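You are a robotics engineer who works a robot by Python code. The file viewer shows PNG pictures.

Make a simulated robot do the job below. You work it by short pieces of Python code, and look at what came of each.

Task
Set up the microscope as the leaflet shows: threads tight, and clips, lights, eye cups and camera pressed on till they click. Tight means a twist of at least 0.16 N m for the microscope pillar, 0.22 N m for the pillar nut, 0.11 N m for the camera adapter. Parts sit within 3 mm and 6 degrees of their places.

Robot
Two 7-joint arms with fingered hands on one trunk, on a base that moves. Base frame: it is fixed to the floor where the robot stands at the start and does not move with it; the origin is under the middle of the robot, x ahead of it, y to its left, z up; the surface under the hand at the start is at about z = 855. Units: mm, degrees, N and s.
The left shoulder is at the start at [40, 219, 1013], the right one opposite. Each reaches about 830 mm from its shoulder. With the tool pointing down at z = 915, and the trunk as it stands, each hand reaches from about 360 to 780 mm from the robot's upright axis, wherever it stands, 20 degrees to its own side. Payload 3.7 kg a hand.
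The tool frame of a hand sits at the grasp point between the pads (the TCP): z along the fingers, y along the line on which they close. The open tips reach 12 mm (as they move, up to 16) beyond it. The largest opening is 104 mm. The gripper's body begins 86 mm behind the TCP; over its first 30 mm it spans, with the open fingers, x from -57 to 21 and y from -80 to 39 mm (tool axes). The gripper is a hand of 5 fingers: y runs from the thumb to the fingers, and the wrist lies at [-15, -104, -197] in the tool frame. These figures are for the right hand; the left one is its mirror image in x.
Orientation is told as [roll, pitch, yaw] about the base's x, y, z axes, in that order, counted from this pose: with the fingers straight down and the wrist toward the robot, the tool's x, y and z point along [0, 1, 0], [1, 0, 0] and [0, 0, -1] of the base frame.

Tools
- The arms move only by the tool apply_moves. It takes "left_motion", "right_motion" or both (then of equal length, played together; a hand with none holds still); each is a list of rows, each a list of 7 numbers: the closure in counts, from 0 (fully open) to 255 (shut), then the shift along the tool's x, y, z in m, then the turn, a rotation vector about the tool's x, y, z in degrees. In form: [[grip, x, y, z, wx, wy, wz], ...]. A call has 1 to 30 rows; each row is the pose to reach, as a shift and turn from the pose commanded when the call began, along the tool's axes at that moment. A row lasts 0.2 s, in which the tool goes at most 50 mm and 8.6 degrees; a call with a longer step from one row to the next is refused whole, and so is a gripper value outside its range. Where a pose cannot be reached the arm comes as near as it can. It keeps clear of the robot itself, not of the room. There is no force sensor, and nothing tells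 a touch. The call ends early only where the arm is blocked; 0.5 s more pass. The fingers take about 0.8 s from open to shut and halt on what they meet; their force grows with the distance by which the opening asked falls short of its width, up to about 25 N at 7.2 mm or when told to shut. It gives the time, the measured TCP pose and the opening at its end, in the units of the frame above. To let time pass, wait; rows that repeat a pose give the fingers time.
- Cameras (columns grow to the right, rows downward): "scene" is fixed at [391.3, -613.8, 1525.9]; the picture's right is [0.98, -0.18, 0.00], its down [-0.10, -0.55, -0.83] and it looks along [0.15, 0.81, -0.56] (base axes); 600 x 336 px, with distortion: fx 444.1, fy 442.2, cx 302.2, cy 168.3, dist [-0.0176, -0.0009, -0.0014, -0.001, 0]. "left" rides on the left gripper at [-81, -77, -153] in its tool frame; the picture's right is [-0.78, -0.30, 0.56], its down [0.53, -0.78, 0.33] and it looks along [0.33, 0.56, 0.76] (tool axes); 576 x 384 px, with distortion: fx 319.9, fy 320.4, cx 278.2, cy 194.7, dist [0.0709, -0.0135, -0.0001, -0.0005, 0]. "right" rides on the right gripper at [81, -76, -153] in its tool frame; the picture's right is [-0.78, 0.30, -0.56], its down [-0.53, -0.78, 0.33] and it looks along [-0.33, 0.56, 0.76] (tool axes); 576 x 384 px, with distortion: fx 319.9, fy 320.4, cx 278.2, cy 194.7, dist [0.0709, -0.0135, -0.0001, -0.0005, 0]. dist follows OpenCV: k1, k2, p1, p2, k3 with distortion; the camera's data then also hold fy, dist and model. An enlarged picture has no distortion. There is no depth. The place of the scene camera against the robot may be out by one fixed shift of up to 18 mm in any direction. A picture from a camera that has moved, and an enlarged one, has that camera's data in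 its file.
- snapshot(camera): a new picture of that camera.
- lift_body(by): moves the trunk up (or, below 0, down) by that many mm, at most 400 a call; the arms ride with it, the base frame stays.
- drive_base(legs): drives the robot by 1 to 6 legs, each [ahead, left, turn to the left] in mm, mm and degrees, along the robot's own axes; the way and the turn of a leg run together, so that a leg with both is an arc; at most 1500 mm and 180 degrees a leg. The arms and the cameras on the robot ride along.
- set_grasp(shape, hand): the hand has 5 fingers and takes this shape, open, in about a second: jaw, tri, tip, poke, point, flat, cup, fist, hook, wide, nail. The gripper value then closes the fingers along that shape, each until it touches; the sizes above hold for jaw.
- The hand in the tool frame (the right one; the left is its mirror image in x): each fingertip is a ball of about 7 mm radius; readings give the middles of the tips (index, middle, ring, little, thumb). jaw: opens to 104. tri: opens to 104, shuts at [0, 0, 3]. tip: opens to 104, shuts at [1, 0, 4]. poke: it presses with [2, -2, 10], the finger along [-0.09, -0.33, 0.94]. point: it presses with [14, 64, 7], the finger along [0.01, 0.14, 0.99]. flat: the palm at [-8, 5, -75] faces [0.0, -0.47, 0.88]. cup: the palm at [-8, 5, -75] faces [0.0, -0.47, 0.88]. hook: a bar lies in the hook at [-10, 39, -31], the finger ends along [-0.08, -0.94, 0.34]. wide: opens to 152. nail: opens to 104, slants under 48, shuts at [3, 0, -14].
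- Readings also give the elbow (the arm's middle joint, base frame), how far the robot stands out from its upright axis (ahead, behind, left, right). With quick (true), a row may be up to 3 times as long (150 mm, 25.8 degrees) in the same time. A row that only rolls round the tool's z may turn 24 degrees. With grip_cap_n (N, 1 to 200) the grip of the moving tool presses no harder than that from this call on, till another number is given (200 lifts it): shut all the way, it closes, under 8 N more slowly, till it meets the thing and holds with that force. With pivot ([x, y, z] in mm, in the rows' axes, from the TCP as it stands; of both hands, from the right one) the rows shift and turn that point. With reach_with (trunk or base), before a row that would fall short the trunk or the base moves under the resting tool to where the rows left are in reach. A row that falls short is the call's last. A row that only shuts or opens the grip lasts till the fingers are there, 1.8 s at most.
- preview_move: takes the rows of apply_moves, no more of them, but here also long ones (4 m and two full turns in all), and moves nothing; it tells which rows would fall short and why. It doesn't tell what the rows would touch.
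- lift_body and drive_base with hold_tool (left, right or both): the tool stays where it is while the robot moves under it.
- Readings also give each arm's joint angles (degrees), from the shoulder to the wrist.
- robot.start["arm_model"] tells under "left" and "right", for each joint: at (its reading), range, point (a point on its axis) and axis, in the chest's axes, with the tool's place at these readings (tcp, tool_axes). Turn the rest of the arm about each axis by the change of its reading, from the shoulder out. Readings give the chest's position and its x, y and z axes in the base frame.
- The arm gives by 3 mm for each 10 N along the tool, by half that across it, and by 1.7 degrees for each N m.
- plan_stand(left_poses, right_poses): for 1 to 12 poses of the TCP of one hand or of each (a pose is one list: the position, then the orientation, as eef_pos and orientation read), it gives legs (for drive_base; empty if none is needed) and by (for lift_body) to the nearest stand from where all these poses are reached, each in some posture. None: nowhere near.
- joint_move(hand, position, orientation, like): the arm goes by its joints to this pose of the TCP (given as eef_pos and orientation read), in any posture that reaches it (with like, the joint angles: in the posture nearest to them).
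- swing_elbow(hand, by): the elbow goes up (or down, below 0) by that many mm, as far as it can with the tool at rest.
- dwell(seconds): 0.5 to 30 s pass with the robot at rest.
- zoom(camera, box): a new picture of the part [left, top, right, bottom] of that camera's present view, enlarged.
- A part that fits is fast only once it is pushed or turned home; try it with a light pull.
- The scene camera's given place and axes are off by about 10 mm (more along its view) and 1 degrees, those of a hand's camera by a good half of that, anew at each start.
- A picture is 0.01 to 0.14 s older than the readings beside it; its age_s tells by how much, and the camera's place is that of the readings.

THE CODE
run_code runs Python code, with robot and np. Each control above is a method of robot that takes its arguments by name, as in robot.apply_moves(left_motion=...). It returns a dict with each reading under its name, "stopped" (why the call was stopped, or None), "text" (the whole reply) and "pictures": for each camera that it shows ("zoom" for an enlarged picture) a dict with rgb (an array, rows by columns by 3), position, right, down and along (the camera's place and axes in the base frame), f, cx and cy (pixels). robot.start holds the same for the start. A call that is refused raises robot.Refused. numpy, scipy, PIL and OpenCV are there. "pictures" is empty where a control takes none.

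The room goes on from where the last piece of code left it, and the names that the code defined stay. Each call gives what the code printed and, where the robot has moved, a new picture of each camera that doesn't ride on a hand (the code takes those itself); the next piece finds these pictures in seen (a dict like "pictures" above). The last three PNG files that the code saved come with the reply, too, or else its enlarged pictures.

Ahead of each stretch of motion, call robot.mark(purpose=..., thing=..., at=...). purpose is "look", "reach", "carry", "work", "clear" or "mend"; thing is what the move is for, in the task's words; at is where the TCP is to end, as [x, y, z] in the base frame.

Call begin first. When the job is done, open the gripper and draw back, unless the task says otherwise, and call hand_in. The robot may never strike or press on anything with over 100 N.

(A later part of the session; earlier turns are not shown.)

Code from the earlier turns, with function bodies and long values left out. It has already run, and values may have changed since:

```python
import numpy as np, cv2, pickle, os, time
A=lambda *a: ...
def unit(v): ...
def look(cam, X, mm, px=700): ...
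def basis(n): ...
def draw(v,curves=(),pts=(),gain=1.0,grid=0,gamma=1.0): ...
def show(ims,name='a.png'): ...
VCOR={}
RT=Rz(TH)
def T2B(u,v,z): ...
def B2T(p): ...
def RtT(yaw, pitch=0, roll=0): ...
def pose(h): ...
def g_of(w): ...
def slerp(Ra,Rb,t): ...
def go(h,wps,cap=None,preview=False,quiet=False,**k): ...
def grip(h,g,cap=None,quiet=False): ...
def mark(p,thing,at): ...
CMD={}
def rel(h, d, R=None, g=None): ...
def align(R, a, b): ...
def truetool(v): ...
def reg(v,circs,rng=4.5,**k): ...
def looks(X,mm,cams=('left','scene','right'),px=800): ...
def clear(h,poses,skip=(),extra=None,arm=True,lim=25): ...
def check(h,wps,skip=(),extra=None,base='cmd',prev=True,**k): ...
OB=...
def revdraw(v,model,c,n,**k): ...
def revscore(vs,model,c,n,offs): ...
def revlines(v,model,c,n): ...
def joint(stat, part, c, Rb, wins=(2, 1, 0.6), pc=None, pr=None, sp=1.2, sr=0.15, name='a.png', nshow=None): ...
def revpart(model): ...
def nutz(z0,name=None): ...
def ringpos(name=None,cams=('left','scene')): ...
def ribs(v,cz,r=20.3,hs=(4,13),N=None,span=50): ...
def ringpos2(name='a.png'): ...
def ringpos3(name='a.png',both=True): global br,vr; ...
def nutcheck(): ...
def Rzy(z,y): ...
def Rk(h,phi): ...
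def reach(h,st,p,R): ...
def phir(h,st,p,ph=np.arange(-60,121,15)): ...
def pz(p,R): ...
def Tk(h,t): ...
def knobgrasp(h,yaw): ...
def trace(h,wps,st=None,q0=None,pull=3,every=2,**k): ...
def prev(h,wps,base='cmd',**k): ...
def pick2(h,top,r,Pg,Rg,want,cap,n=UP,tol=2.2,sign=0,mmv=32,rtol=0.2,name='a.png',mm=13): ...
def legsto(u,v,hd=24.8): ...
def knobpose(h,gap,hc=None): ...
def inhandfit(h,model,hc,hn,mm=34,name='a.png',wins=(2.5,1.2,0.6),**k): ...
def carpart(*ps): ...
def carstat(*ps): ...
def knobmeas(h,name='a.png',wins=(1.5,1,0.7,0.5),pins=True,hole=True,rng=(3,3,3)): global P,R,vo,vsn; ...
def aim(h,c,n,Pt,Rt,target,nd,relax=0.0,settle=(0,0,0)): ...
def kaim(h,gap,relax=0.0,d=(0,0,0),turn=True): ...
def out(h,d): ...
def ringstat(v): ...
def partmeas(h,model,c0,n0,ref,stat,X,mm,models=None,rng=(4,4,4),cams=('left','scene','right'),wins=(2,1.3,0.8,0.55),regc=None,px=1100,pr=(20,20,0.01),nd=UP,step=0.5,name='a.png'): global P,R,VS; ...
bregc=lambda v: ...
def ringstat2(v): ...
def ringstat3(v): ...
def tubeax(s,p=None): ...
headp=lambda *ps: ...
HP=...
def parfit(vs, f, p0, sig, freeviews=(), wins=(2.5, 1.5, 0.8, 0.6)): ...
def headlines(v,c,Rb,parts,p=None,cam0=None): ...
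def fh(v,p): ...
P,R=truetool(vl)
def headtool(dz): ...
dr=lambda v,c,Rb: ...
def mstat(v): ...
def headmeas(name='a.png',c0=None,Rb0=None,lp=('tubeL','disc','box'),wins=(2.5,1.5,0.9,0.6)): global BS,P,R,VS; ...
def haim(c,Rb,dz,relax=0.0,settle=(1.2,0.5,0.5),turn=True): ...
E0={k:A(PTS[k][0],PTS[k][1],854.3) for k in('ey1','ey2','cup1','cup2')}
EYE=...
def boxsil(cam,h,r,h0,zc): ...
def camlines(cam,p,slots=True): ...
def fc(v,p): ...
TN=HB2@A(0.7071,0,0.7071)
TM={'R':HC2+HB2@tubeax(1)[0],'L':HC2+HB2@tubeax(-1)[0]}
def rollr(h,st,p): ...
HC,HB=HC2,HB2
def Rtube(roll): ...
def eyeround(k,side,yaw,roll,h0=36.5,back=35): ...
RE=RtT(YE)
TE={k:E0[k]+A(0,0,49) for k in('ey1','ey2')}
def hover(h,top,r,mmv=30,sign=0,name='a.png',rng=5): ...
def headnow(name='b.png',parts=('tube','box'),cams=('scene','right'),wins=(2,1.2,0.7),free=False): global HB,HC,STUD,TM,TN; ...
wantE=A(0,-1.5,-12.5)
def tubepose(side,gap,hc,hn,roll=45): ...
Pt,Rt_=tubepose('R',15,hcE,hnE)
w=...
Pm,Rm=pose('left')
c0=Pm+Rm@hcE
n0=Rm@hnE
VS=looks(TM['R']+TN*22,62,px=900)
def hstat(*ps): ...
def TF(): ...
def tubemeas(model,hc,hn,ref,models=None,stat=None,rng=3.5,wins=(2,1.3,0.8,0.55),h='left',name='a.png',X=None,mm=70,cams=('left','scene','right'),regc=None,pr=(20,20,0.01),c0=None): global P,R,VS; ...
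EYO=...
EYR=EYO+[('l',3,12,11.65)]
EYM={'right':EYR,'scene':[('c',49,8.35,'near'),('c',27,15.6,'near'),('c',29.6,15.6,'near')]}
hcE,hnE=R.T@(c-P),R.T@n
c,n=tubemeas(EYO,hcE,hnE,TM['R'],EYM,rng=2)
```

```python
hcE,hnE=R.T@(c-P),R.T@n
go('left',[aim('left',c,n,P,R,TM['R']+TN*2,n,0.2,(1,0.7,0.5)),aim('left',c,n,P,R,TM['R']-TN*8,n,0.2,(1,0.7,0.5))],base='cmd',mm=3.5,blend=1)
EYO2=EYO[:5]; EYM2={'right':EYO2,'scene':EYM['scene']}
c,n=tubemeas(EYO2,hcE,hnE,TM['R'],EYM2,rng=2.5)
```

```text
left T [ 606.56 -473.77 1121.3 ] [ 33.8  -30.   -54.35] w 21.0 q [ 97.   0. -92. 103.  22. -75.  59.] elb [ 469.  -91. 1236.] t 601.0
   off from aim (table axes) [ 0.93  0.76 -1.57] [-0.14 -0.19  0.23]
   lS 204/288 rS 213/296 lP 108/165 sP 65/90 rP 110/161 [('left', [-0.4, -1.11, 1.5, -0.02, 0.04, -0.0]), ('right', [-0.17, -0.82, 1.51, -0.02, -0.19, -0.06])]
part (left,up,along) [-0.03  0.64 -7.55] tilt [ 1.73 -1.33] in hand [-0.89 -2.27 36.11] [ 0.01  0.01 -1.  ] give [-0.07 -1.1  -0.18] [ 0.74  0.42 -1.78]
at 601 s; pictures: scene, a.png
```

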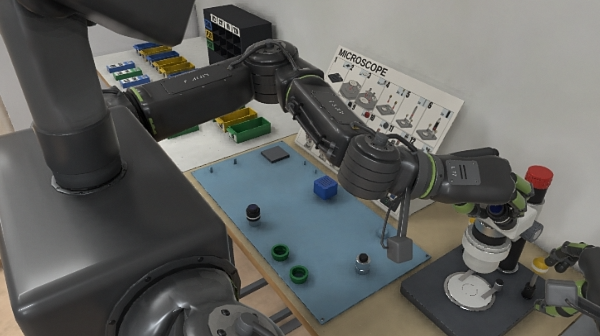

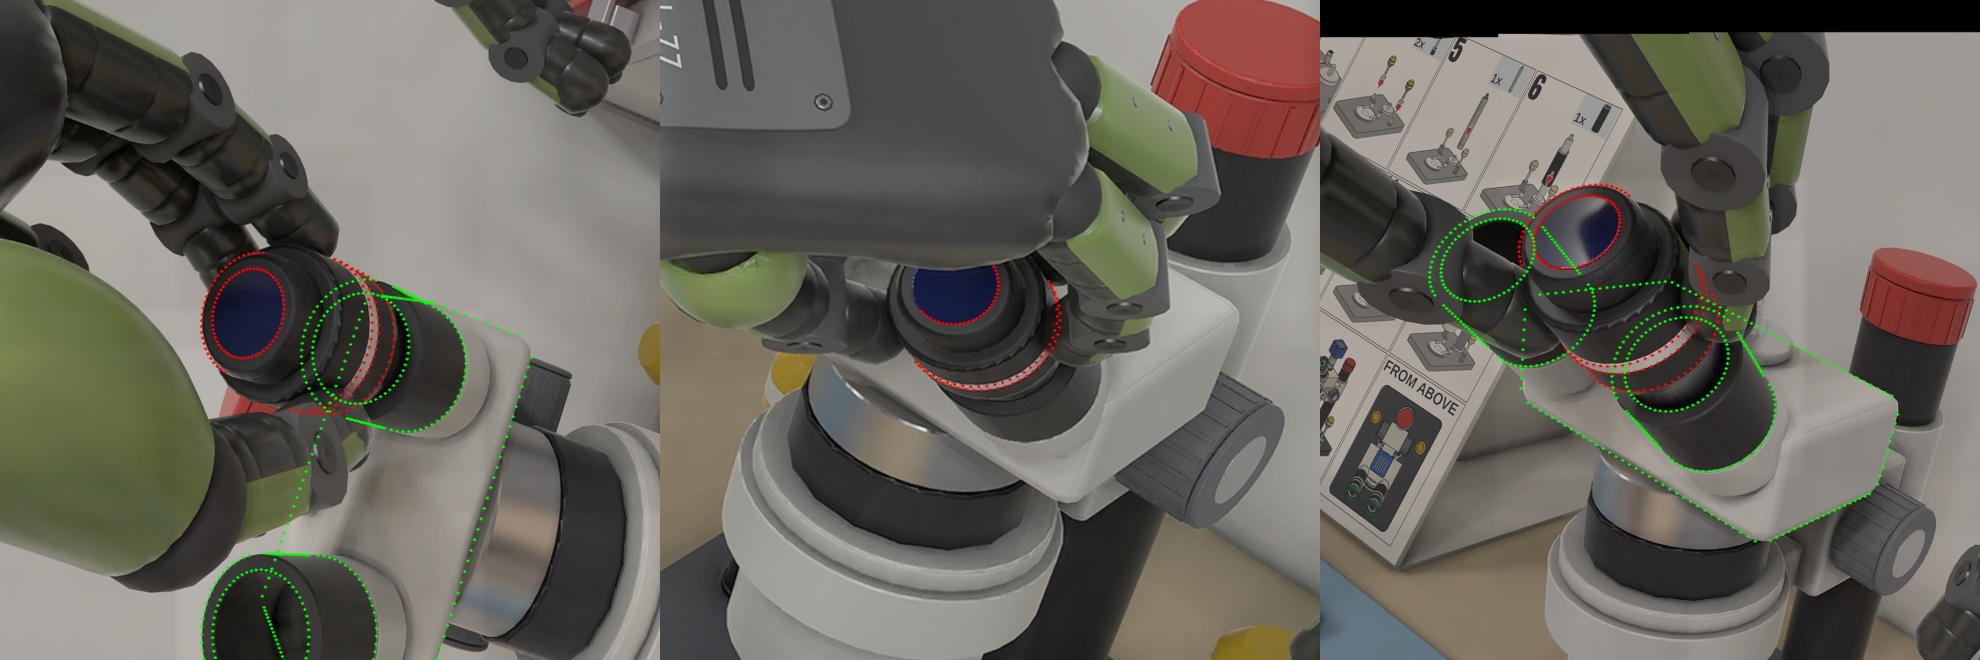

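```python
hcE,hnE=R.T@(c-P),R.T@n
go('left',[rel('left',-TN*13.4)],base='cmd',mm=4)
c,n=tubemeas(EYO2,hcE,hnE,TM['R']-TN*20.3,EYM2,rng=2,X=TM['R']+TN*5)
show([draw(look('right',TM['R']+TN*3,30,800),gamma=0.55),draw(look('left',TM['R']+TN*3,30,800),gamma=0.55)],'b.png')
```

```text
left T [ 614.82 -473.3  1114.6 ] [ 33.8  -30.1  -54.45] w 21.1 q [ 97.   0. -93. 101.  21. -74.  60.] elb [ 467.  -92. 1229.] t 602.3
   off from aim (table axes) [-0.2   1.02  1.29] [-0.22 -0.24  0.13]
   lS 196/290 rS 224/318 lP 110/169 sP 57/84 rP 111/151 [('left', [-0.09, -0.73, -0.72, 0.01, 0.02, 0.07]), ('right', [-0.51, -0.6, 0.55, 0.0, -0.14, -0.06])]
part (left,up,along) [-0.23  0.54  0.98] tilt [ 1.19 -0.42] in hand [-0.32 -2.05 36.18] [-0.01  0.01 -1.  ] give [-0.54 -0.55  1.54] [ 1.02 -0.78  1.04]
at 602 s; pictures: scene, a.png, b.png
```

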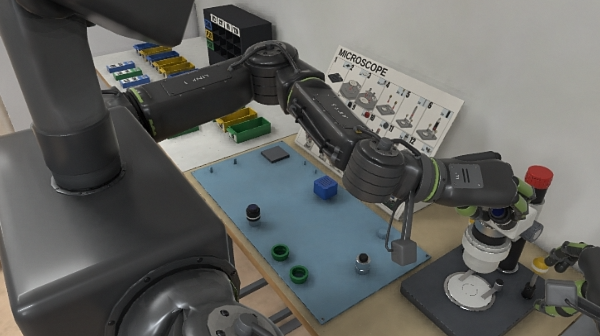

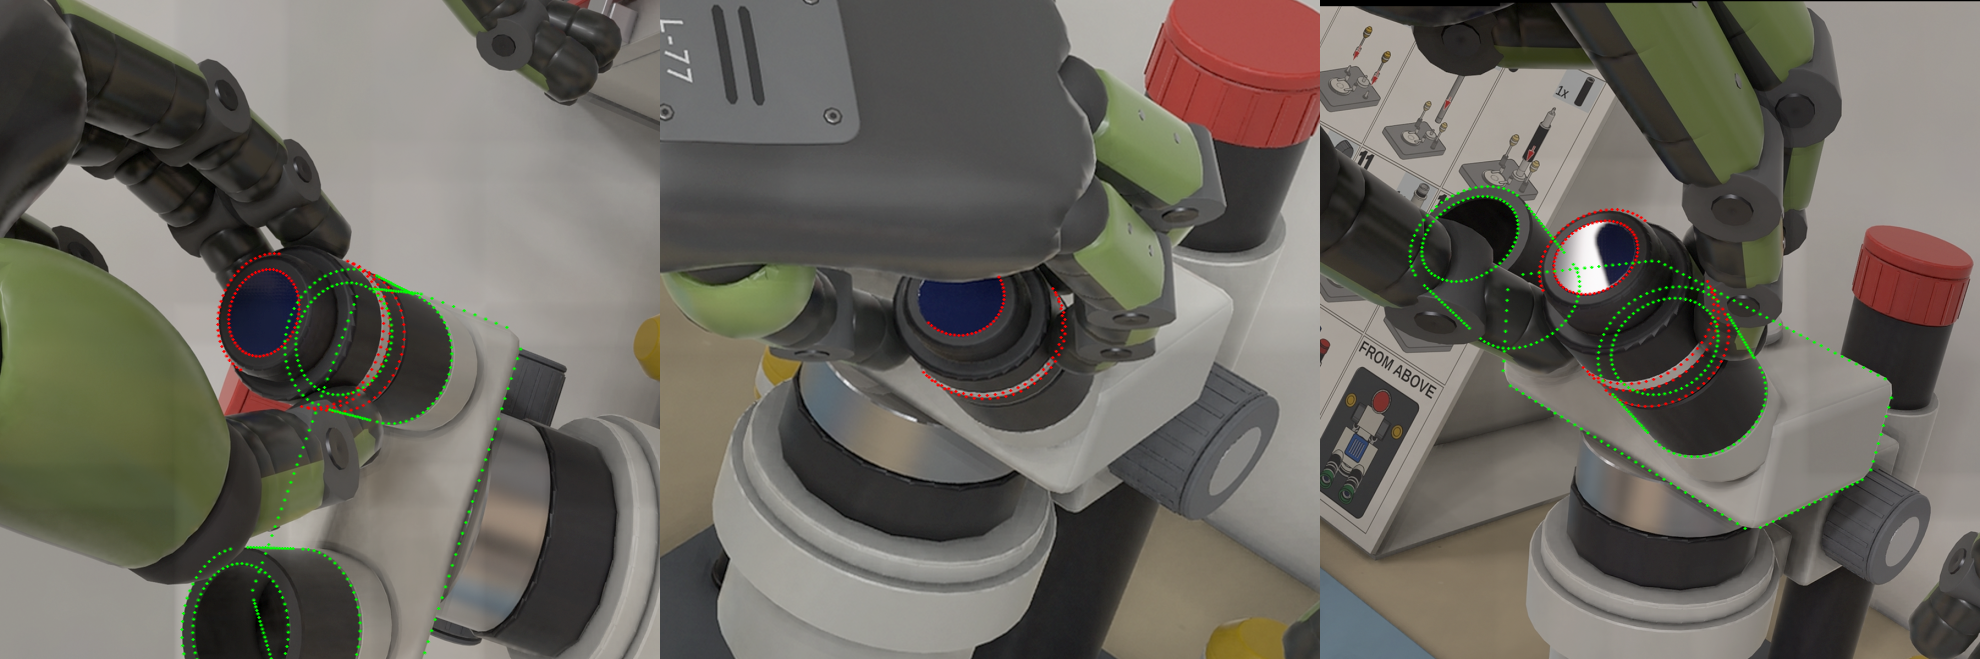

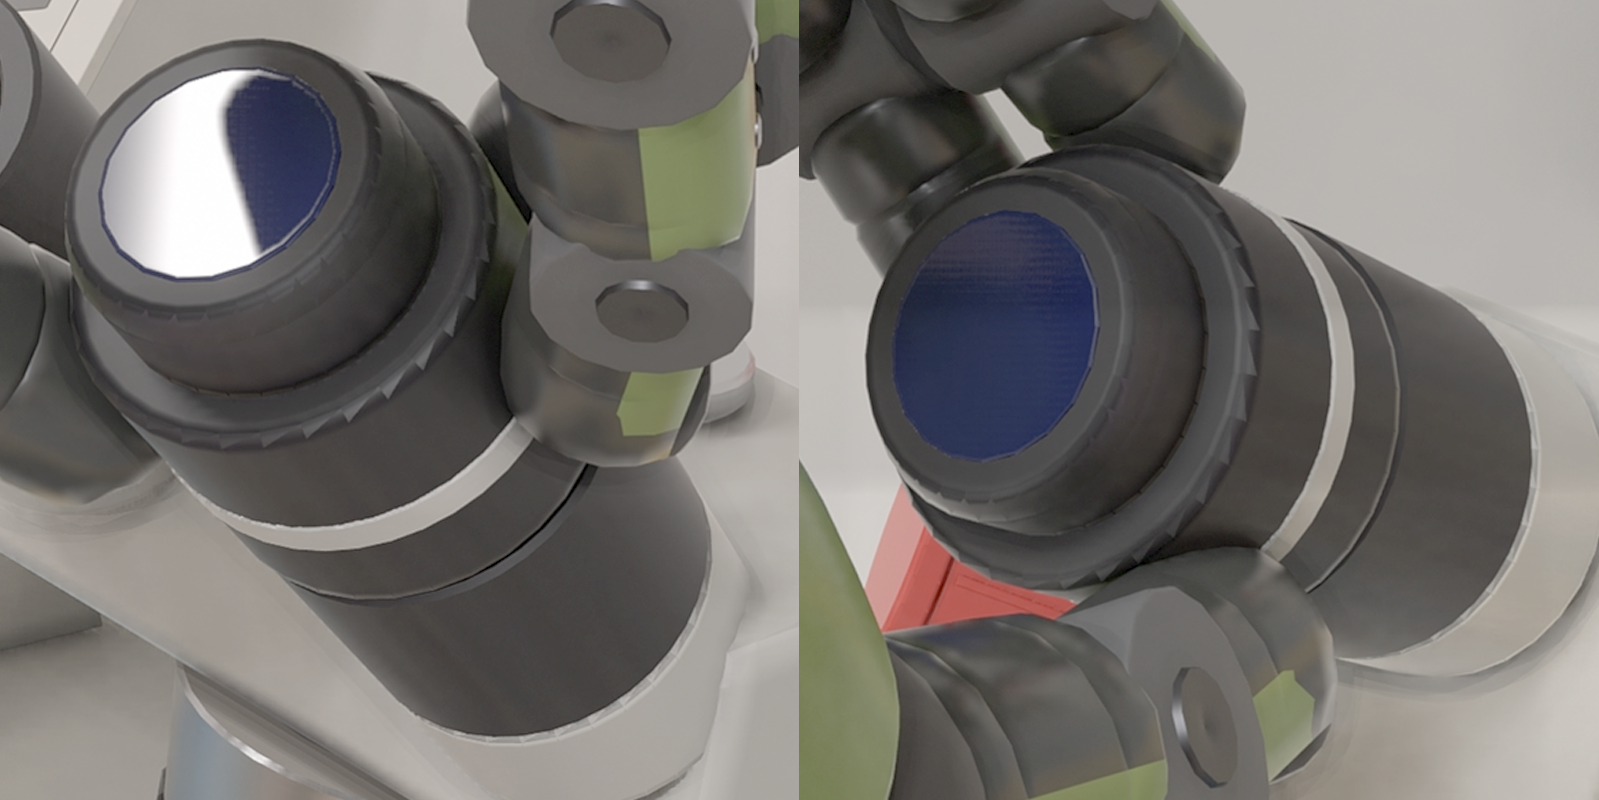

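```python
def tubeob(side,name,h0,h1,r):
    for i,hh in enumerate(np.linspace(h0,h1,2)):
        p=B2T(TM[side]+TN*hh); OB[name+str(i)]=(p[0],p[1],r,p[2]-r*0.75,p[2]+r*0.75)
tubeob('R','eyR',8,20,15)
RE=RtT(-62); PE=TE['ey1']-RE@wantE
Pc,Rc=CMD['left']
w=[(Pc+TN*48-Rc[:,1]*1.0,None,g_of(46)),(T2B(545,-370,1135),slerp(Rc,RE,0.25),g_of(44)),(T2B(490,-70,1010),RE,g_of(44)),(PE+A(0,0,70),RE,g_of(44)),(PE+A(0,0,36),RE,g_of(44))]
check('left',w,blend=25)
Pt,Rt_=tubepose('L',15,A(0,-2.4,36),A(0,0,-1.))
nx=[(PE,RE),(PE+A(0,0,70),None),(T2B(510,-110,1020),RtT(-62,5)),(Pt+TN*28+RT@A(0,75,-5),slerp(RE,Rt_,0.85)),(Pt+TN*14,Rt_),(Pt-TN*35,Rt_)]
t=prev('left',w+nx,blend=25); print(t)
if 'every' in t:
    mark('clear','eyepiece',w[0][0]); grip('left',g_of(44),quiet=True)
    mark('reach','eyepiece',PE); go('left',w,base='cmd',blend=25,mm=38)
    X=hover('left',TE['ey1'],8.35); headnow(parts=('tubeL','box','disc'))
```

```text
clearance left 41 rows: [('eyR1', (-14.0, 0, 0)), ('eyR0', (-8.1, 0, 0)), ('tbR', (-1.1, 0, 4)), ('ey1t', (16.0, 40, 0)), ('ey1', (21.6, 40, 0))]
  16 every row is in reach
30 every row is in reach
left T [447.84 -30.53 925.9 ] [ -0.1    0.   -62.15] w 44.4 q [ 74.  87. -91. 128.  97. -44. -30.] elb [ 186.  245. 1194.] t 608.2
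   off from aim (table axes) [-0.44  3.58 -0.9 ] [-0.05  0.09 -0.15]
seen [-0.03  1.08 -0.69] (np.float64(8.334457996588728), 0.6666666666666666) [23.98 22.6 ]
   rS 148/226 sP 134/283 rP 168/262 [('right', [0.25, -1.51, 1.96, -0.11, -0.09, 0.09])]
head: spigot [-0.26 -0.16  0.24] turn [-0.01  0.56  1.56]
at 608 s; pictures: scene, a.png, b.png
```

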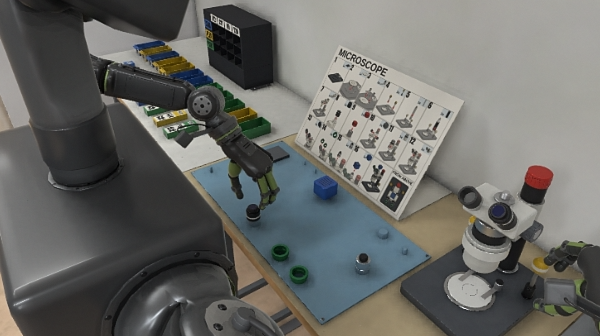

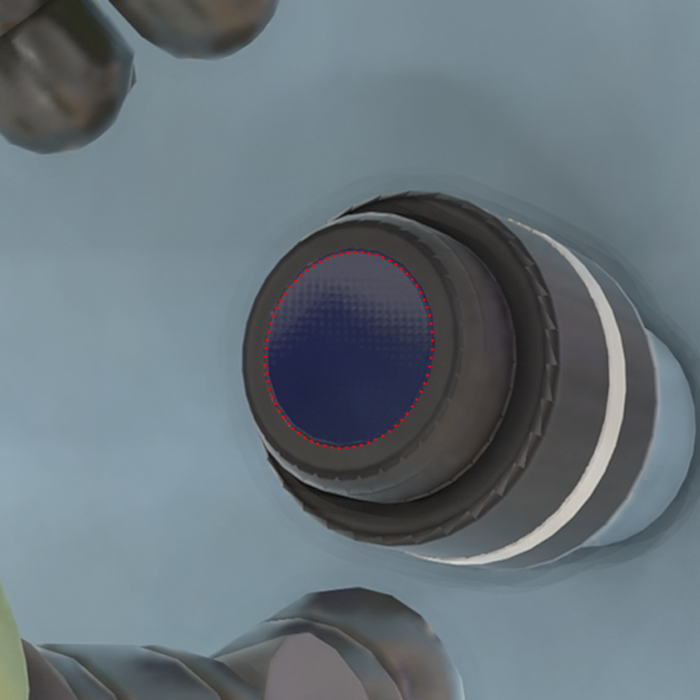

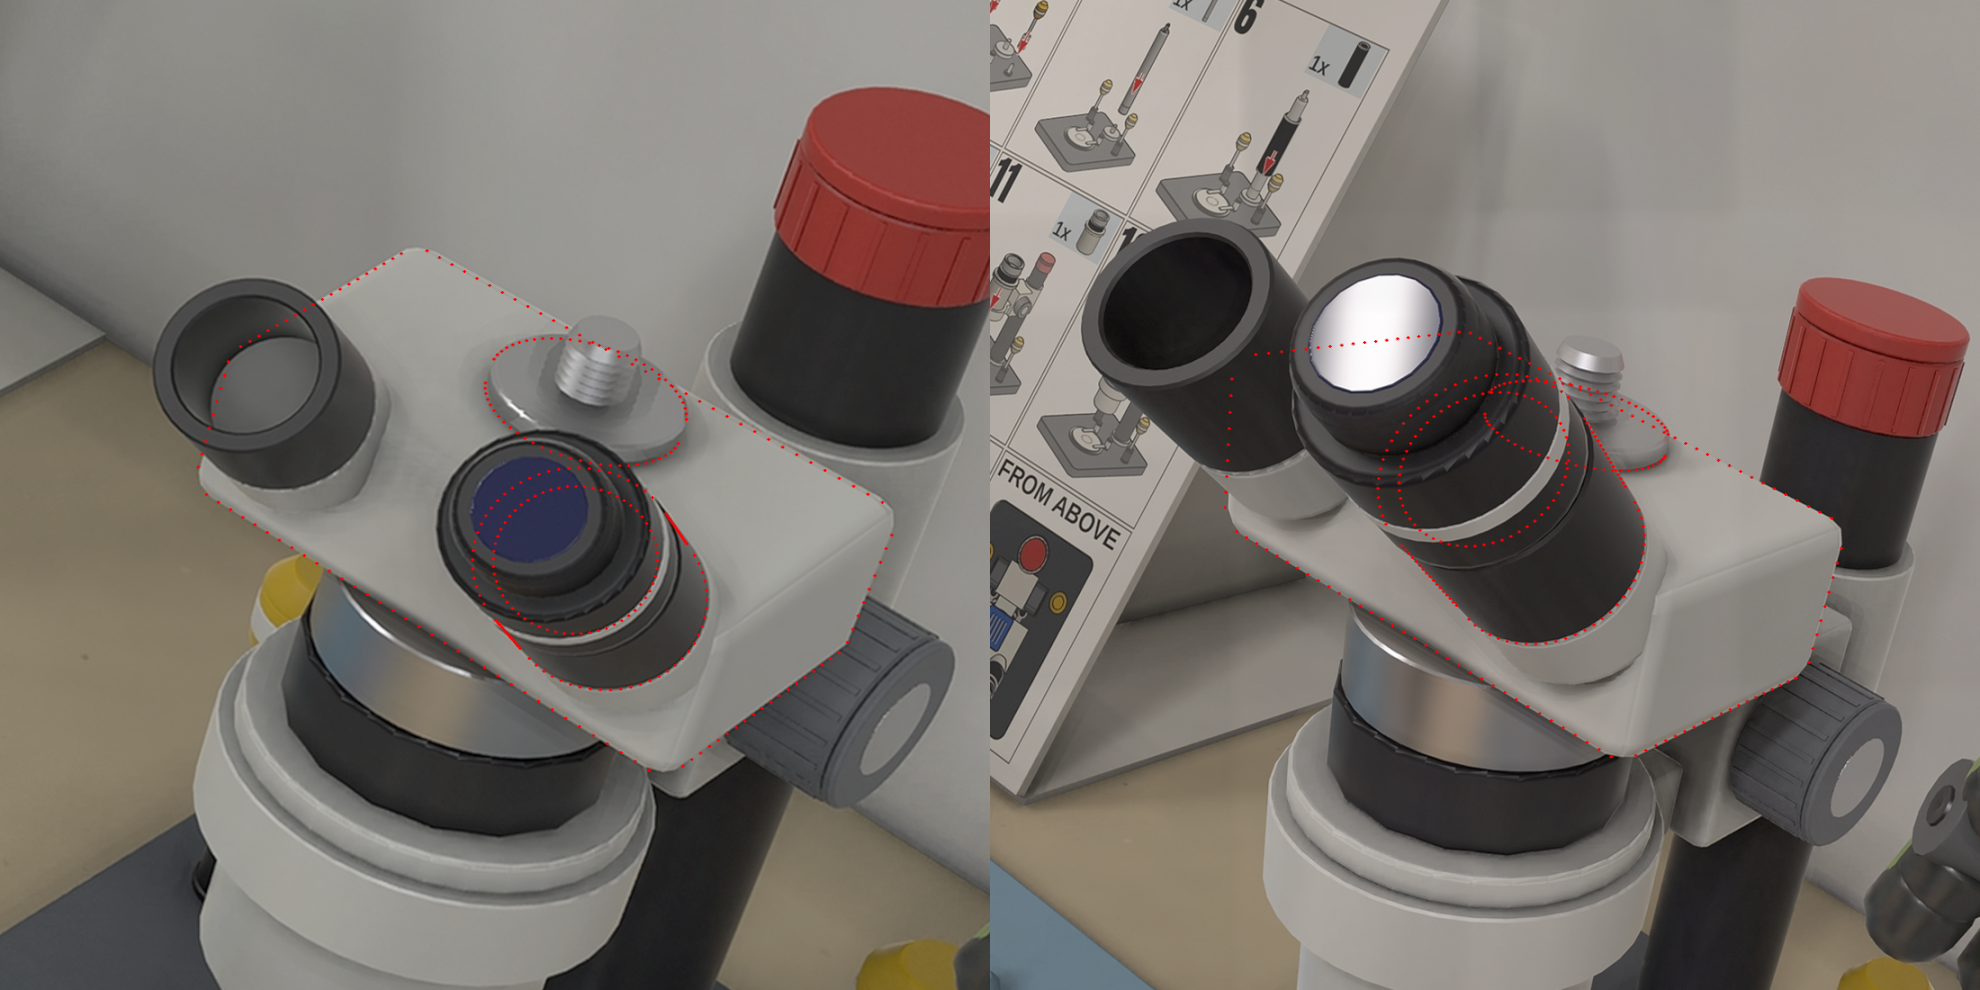

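```python
_hl=headlines
def headlines(v,c,Rb,parts,p=None,cam0=None):
    out=_hl(v,c,Rb,parts,p,cam0); p=p or HP
    for s,k in((1,'R'),(-1,'L')):
        m,n=tubeax(s,p); md=[]
        if 'free'+k in parts: out+=_hl(v,c,Rb,('tubeL' if s==1 else 'tubeR',),p,cam0)
        if 'base'+k in parts or 'eye'+k in parts: md+=[('l',-19,-3,p['tr']),('c',-p['tl'],p['tr'],'near')]
        if 'band'+k in parts or 'eye'+k in parts: md+=[('c',6.9,15.6,'near'),('c',9.5,15.6,'near')]
        if 'eye'+k in parts: md+=[('c',28.9,8.35,'all')]
        if md: out+=[(x-c)@Rb for x in revlines(v,md,c+Rb@m,Rb@n)]
    return out
headnow(parts=('freeL','eyeR','box','disc'))
ihE,ok=pick2('left',TE['ey1'],8.35,TE['ey1']-RE@wantE+RT@A(-0.4,-0.2,0),RE,wantE,12,mmv=30,mm=11)
if ok:
    OB.pop('ey1'); OB.pop('ey1t')
    hcE,hnE=A(0,-2.4,36),A(0,0,-1.); Pt,Rt_=tubepose('L',13,hcE,hnE); Pt=Pt+RT@A(-1,0,-1)
    w=[(CMD['left'][0]+A(0,0,70),None),(T2B(510,-110,1020),RtT(-62,5)),(Pt+TN*28+RT@A(0,75,-5),slerp(RE,Rt_,0.85)),(Pt+TN*14,Rt_),(Pt,Rt_)]
    check('left',w,extra=[(0,-2,25,12.5),(0,-2,6,16)],blend=25)
    mark('carry','eyepiece',Pt-TN*33)
    go('left',w,base='cmd',blend=25,mm=38)
    c,n=tubemeas(EYO,hcE,hnE,TM['L'],{'right':EYO[:2],'scene':EYM['scene']},stat=hstat('freeL','eyeR','box'))
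```

```text
rS 135/223 sP 286/505 rP 248/456 [('right', [0.36, -0.89, 1.32, -0.01, -0.09, 0.15])]
head: spigot [-0.2  -0.19  0.27] turn [-0.08  0.51  1.16]
at [ -1.68  -1.14 -13.34] want [  0.   -1.5 -12.5] [-13.87 -12.8 ] (np.float64(8.266738628061654), 0.8777777777777778) give [-0.05  2.57 -0.3 ]
left T [447.92 -31.78 890.5 ] [ -0.1    0.   -62.15] w 24.5 q [ 70.  85. -94. 125.  94. -38. -31.] elb [ 192.  242. 1186.] t 610.9
   tips [[-9.7, 16.4, 4.1], [8.2, 17.1, 3.7], [24.5, -7.1, -55.3], [36.2, -8.0, -61.8], [-0.4, -22.6, 2.9]]
 clearance left 38 rows: [('tbL', (-4.9, 37, 'held')), ('table', (7.4, 0, 'held')), ('eyR1', (21.9, 37, 4))]
  15 every row is in reach
left T [ 589.92 -412.61 1136.  ] [ 34.7  -29.3  -54.15] w 22.3 q [ 99.  10. -90. 116.  24. -80.  58.] elb [ 461.  -38. 1243.] t 615.2
   off from aim (table axes) [-0.01  1.53 -1.03] [-0.18  0.3  -0.15]
   lS 300/387 rS 190/319 lP 132/194 sP 74/90 rP 32/42 [('left', [-1.22, 0.04, 0.54, 0.04, 0.11, 0.08]), ('right', [1.46, 0.12, -0.03, 0.01, -0.21, 0.07])]
part (left,up,along) [ 0.1   2.11 12.68] tilt [-1.33  0.26] in hand [-0.34 -2.4  35.94] [-0.02  0.01 -1.  ] give [ 0.42  0.28 -0.38] [ 1.53  0.71 -0.75]
at 615 s; pictures: scene, b.png, a.png
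```

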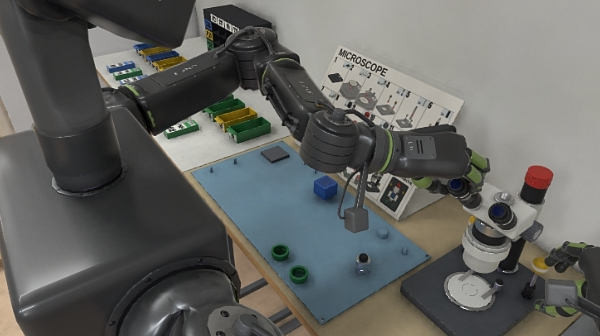

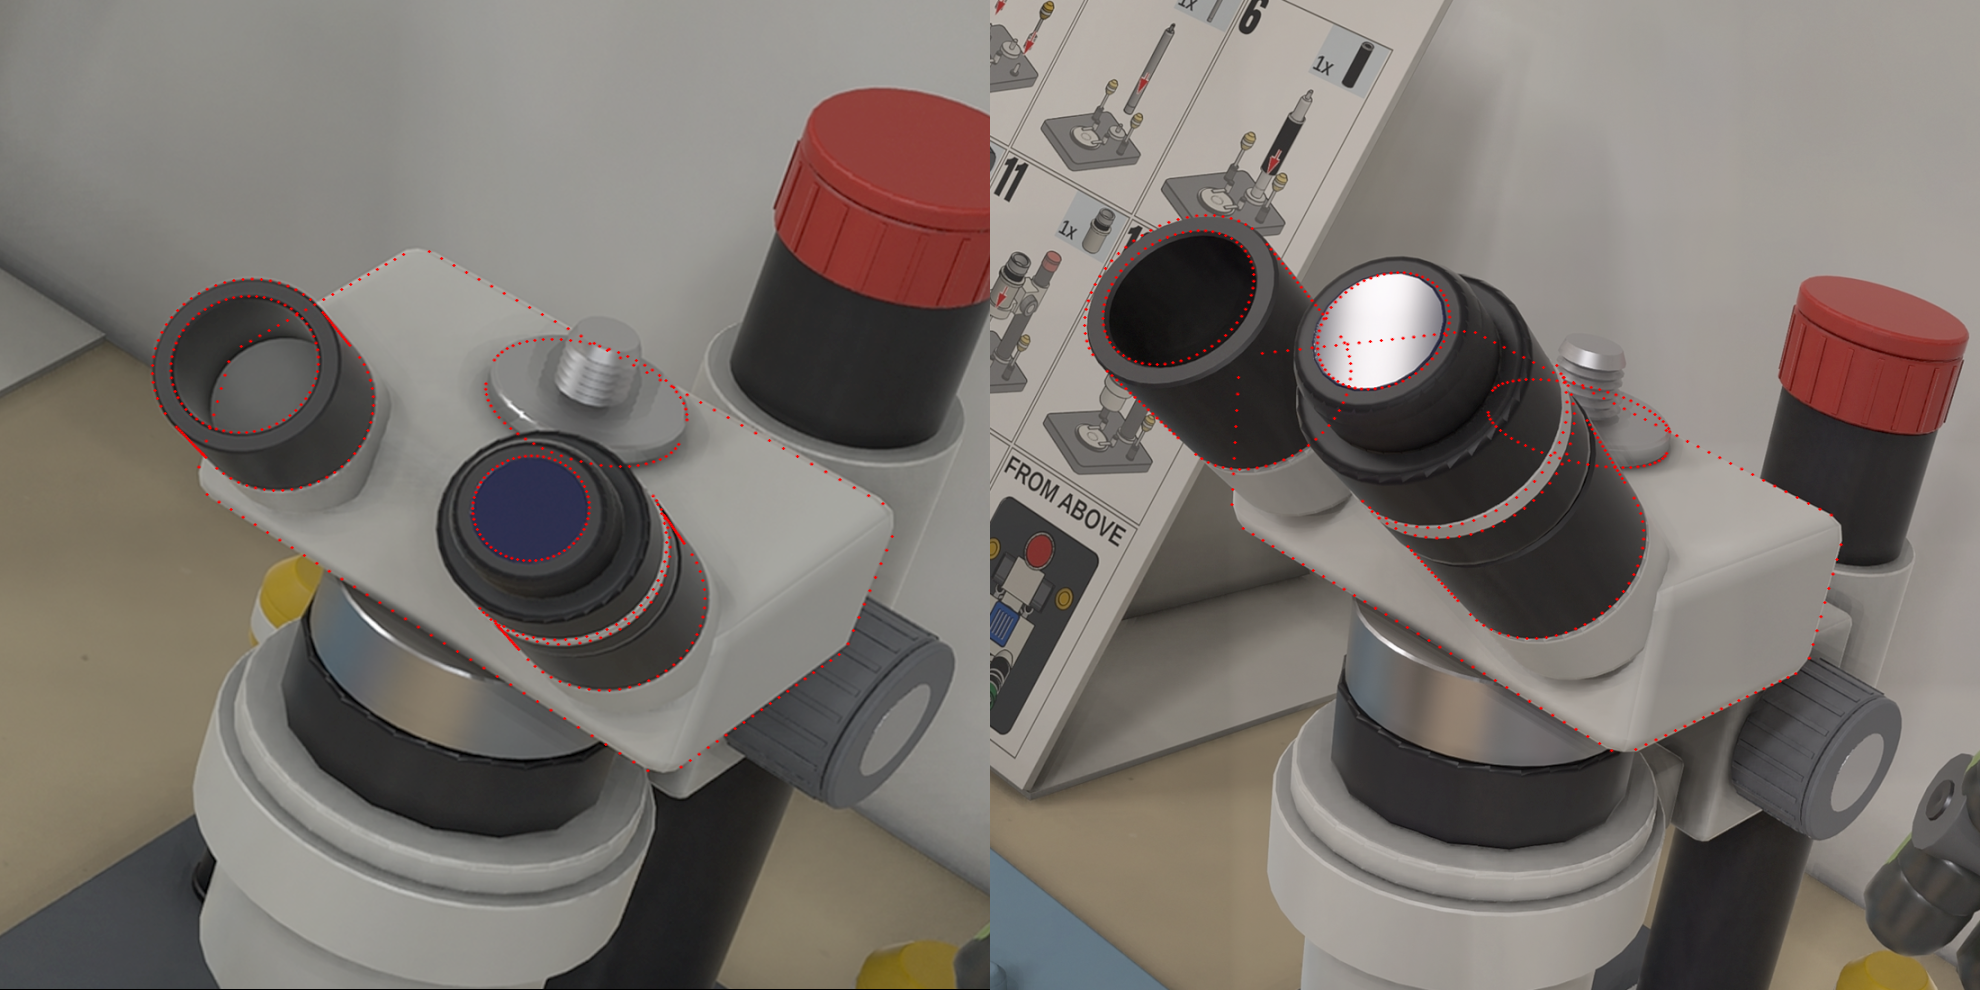

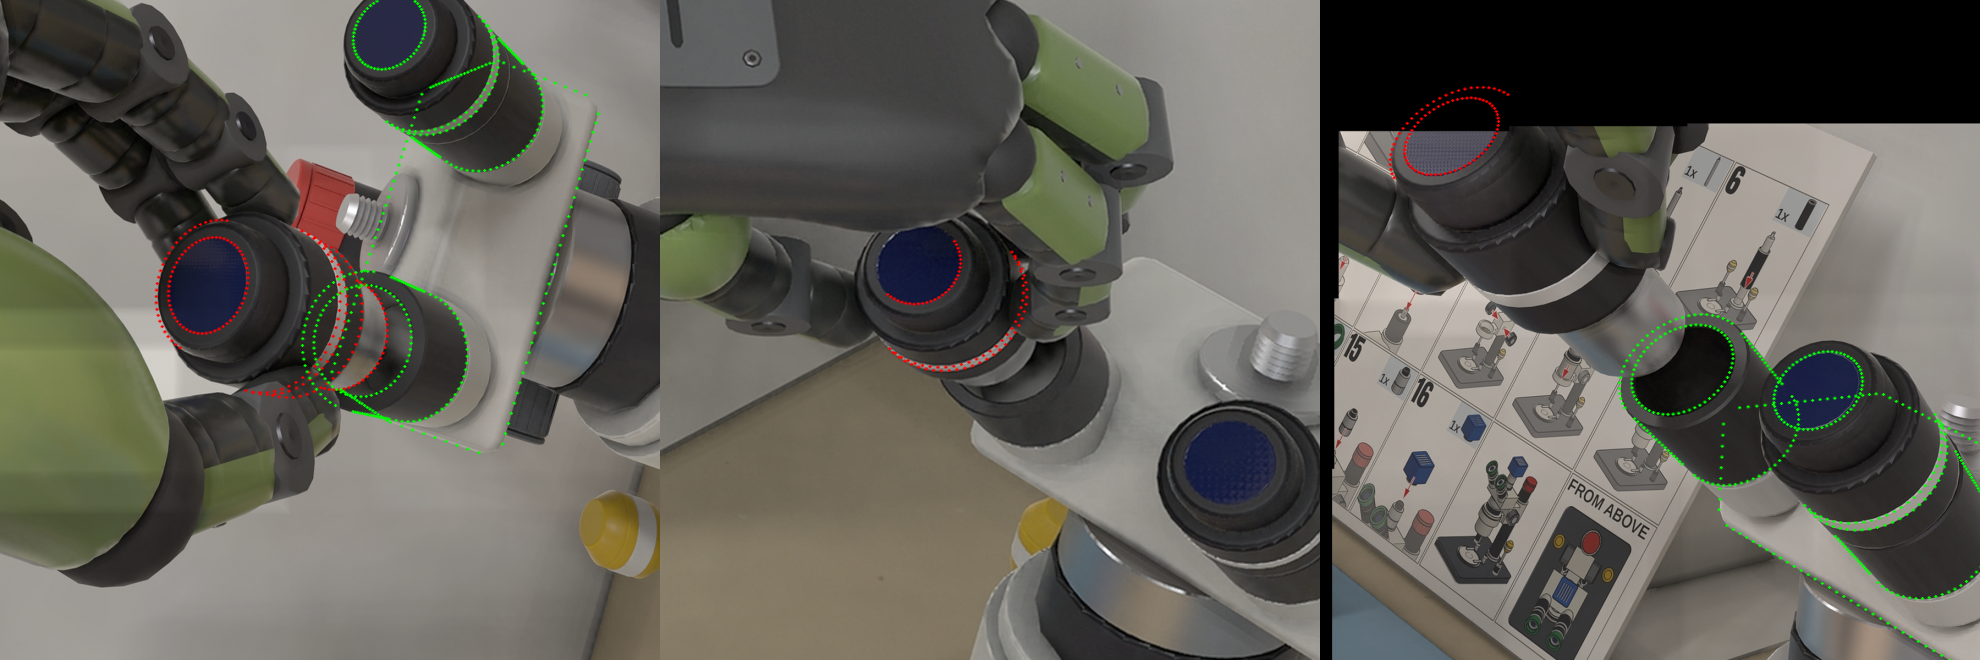

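```python
hcE,hnE=R.T@(c-P),R.T@n
go('left',[aim('left',c,n,P,R,TM['L']+TN*4,TN,0.3,(0.8,0.7,0.5))],base='cmd',mm=5,deg=3)
c,n=tubemeas(EYO,hcE,hnE,TM['L'],EYM,rng=2,stat=hstat('freeL','eyeR','box'))
```

```text
left T [ 596.58 -409.42 1131.4 ] [ 34.4  -29.9  -54.55] w 22.3 q [ 98.  11. -90. 115.  23. -78.  58.] elb [ 465.  -36. 1239.] t 616.1
   off from aim (table axes) [-0.79  3.62 -0.59] [ 0.13 -0.08  0.23]
   lS 300/402 rS 197/315 lP 136/193 sP 68/88 rP 116/194 [('left', [0.38, 0.24, 1.49, 0.01, 0.13, 0.13]), ('right', [0.78, -0.12, 1.43, 0.03, -0.22, 0.12])]
part (left,up,along) [2.22 0.03 3.29] tilt [-0.45  0.32] in hand [-0.33 -2.38 36.1 ] [-0.02  0.01 -1.  ] give [ 2.11  0.05 -0.76] [3.63 0.93 0.1 ]
at 616 s; pictures: scene, a.png
```

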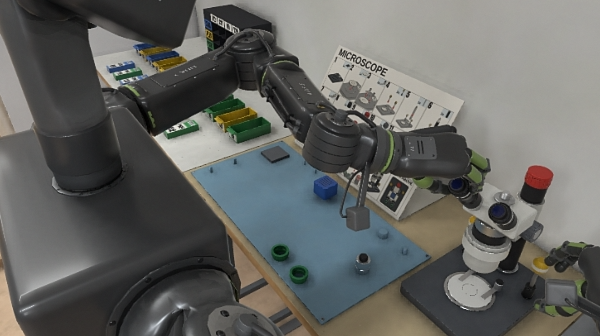

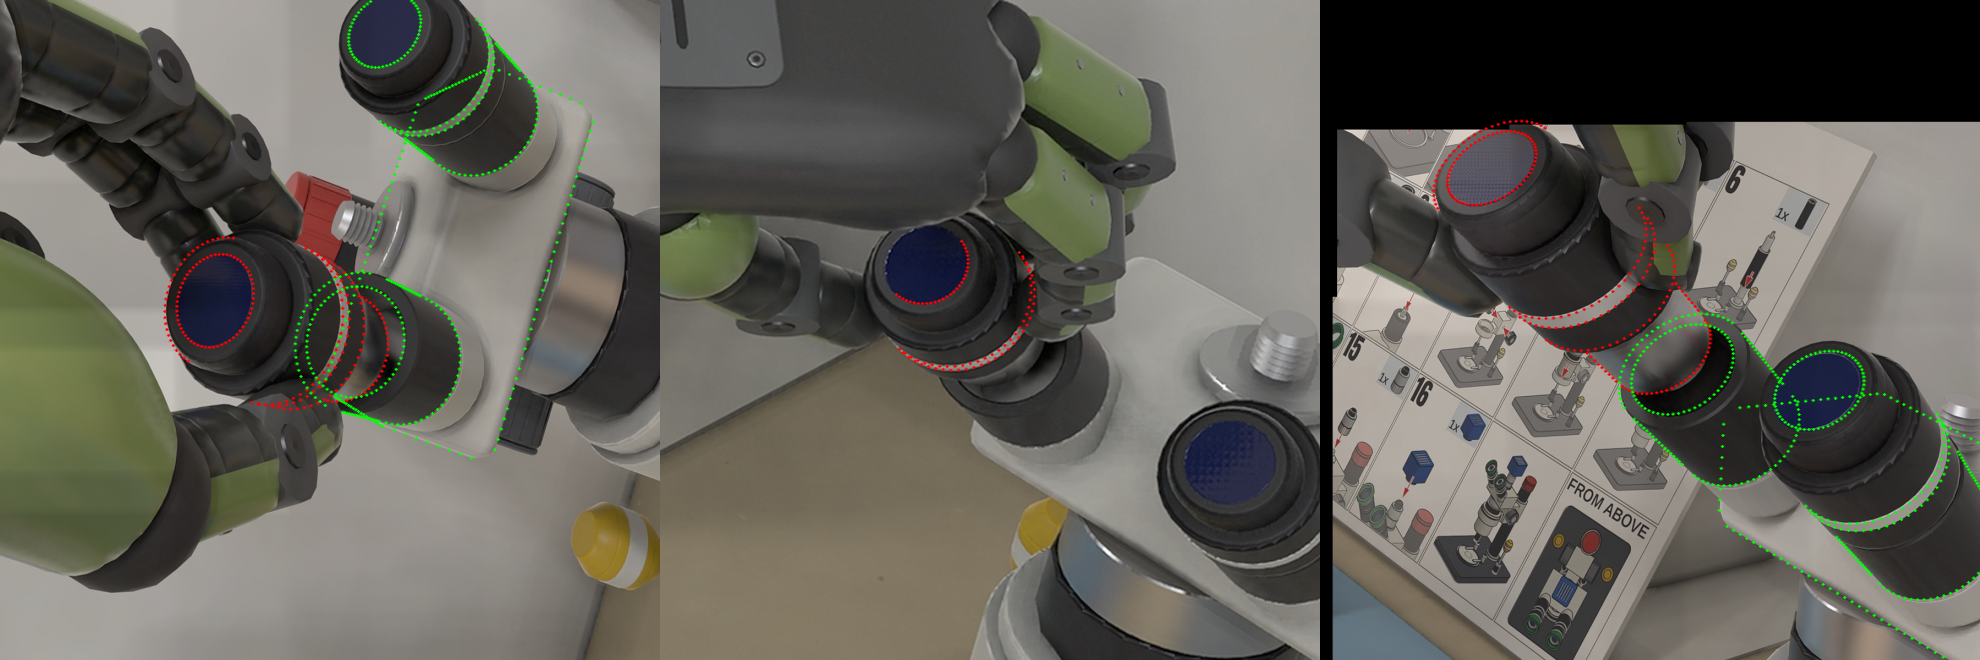

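```python
hcE,hnE=R.T@(c-P),R.T@n; F=TF()
go('left',[rel('left',F@A(-1.0,0.3,-2)),rel('left',F@A(-1.0,0.3,-12))],base='cmd',mm=3.5,blend=1)
c,n=tubemeas(EYO2,hcE,hnE,TM['L'],EYM2,rng=2.5,stat=hstat('baseL','eyeR','box'))
```

```text
left T [ 606.5 -410.6 1124.6] [ 34.4  -29.7  -54.45] w 22.4 q [ 96.  11. -91. 114.  22. -76.  58.] elb [ 465.  -33. 1233.] t 617.3
   off from aim (table axes) [0.92 3.3  1.38] [0.3  0.03 0.33]
   lS 239/308 rS 155/260 lP 118/170 sP 61/86 rP 98/154 [('left', [-0.44, 0.45, 0.56, -0.03, 0.02, 0.07]), ('right', [1.11, -0.22, 0.14, -0.09, -0.17, 0.07])]
part (left,up,along) [-0.06  0.13 -7.21] tilt [ 0.31 -1.37] in hand [-1.08 -2.56 36.19] [ 0.01  0.02 -1.  ] give [ 1.18 -0.85  0.83] [ 3.29 -1.67  0.31]
at 617 s; pictures: scene, a.png
```

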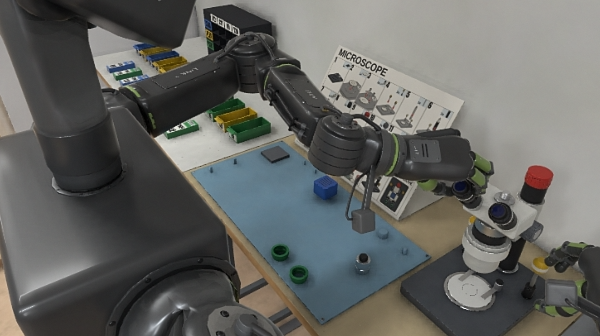

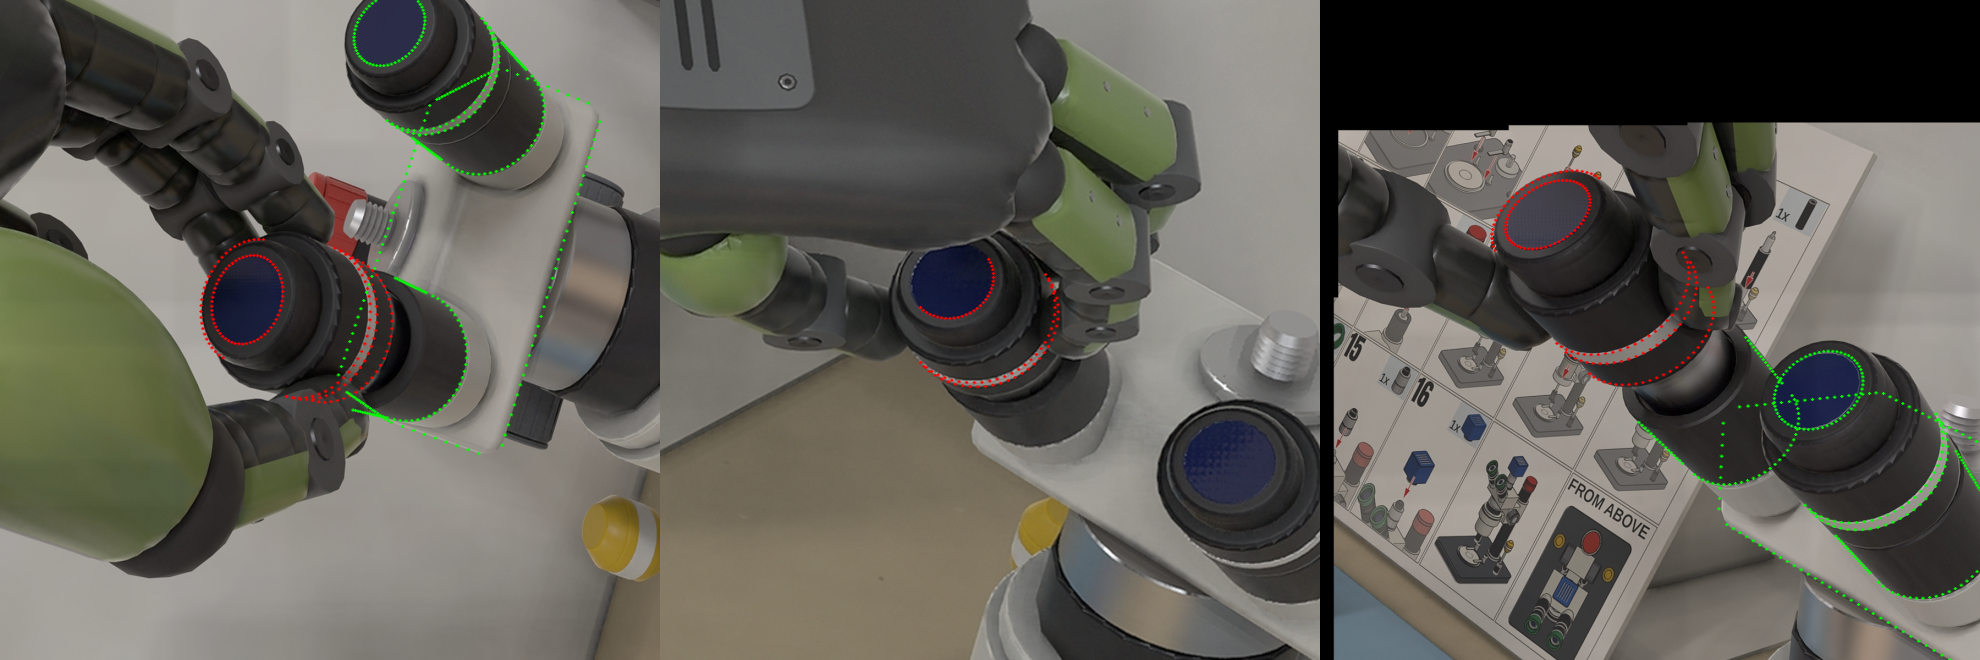

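```python
hcE,hnE=R.T@(c-P),R.T@n
go('left',[rel('left',F@A(0.3,0.4,-13.2))],base='cmd',mm=4)
c,n=tubemeas(EYO2,hcE,hnE,TM['L']-TN*20.3,EYM2,rng=2,X=TM['L']+TN*5,stat=hstat('baseL','eyeR','box'))
show([draw(look('right',TM['L']+TN*3,30,800),gamma=0.55),draw(look('left',TM['L']+TN*3,30,800),gamma=0.55)],'b.png')
tubeob('L','eyL',8,20,15)
TC={k:E0[k]+A(0,0,16) for k in('cup1','cup2')}
RC=RtT(-50); wantC=A(0,-1.8,0.3); PC=TC['cup1']-RC@wantC
clear('left',[(PC,RC,g_of(52))],skip=('cup1',),lim=30)
Pc,Rc=CMD['left']
w=[(Pc+TN*48-Rc[:,1]*1.0,None,g_of(46)),(T2B(545,-320,1115),slerp(Rc,RC,0.25),g_of(50)),(T2B(480,-170,1000),RC,g_of(52)),(PC+A(0,0,65),RC,g_of(52)),(PC+A(0,0,28),RC,g_of(52))]
check('left',w,blend=25)
hcC,hnC=A(0,-2.2,16.3),A(0,0,-1.)
Pt,Rt_=tubepose('R',19.7+9+12,hcC,hnC)
nx=[(PC,RC),(PC+A(0,0,60),None),(T2B(500,-220,1010),RtT(-55,5)),(Pt+TN*28+RT@A(0,75,-5),slerp(RC,Rt_,0.85)),(Pt+TN*14,Rt_),(Pt-TN*30,Rt_)]
print(prev('left',w+nx,blend=25))
```

```text
left T [ 614.32 -411.57 1115.6 ] [ 34.5  -29.9  -54.55] w 22.7 q [ 95.  11. -92. 112.  20. -74.  58.] elb [ 468.  -34. 1228.] t 618.4
   off from aim (table axes) [-0.23  1.89  2.08] [ 0.18 -0.15  0.28]
   lS 191/297 rS 136/227 lP 101/158 sP 24/76 rP 105/149 [('left', [-0.13, -1.85, -0.81, -0.02, -0.12, -0.02]), ('right', [2.89, 0.3, -1.07, -0.14, -0.19, -0.07])]
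part (left,up,along) [ 0.42 -0.23  0.11] tilt [-0.4  -1.17] in hand [-0.2  -2.82 36.89] [-0.    0.03 -1.  ] give [ 0.56 -1.06  1.77] [ 1.89 -1.32  1.62]
 clearance left 1 rows: [('table', (3.6, 0, 0)), ('cup2', (15.2, 0, 5))]
 clearance left 32 rows: [('eyL1', (-14.5, 0, 0)), ('eyL0', (-9.4, 0, 0)), ('tbL', (-1.5, 0, 0)), ('eyR1', (12.4, 0, 5)), ('eyR0', (17.8, 0, 5)), ('cup1', (19.4, 31, 0)), ('tbR', (22.8, 0, 5))]
  13 every row is in reach
26 every row is in reach
at 618 s; pictures: scene, a.png, b.png
```

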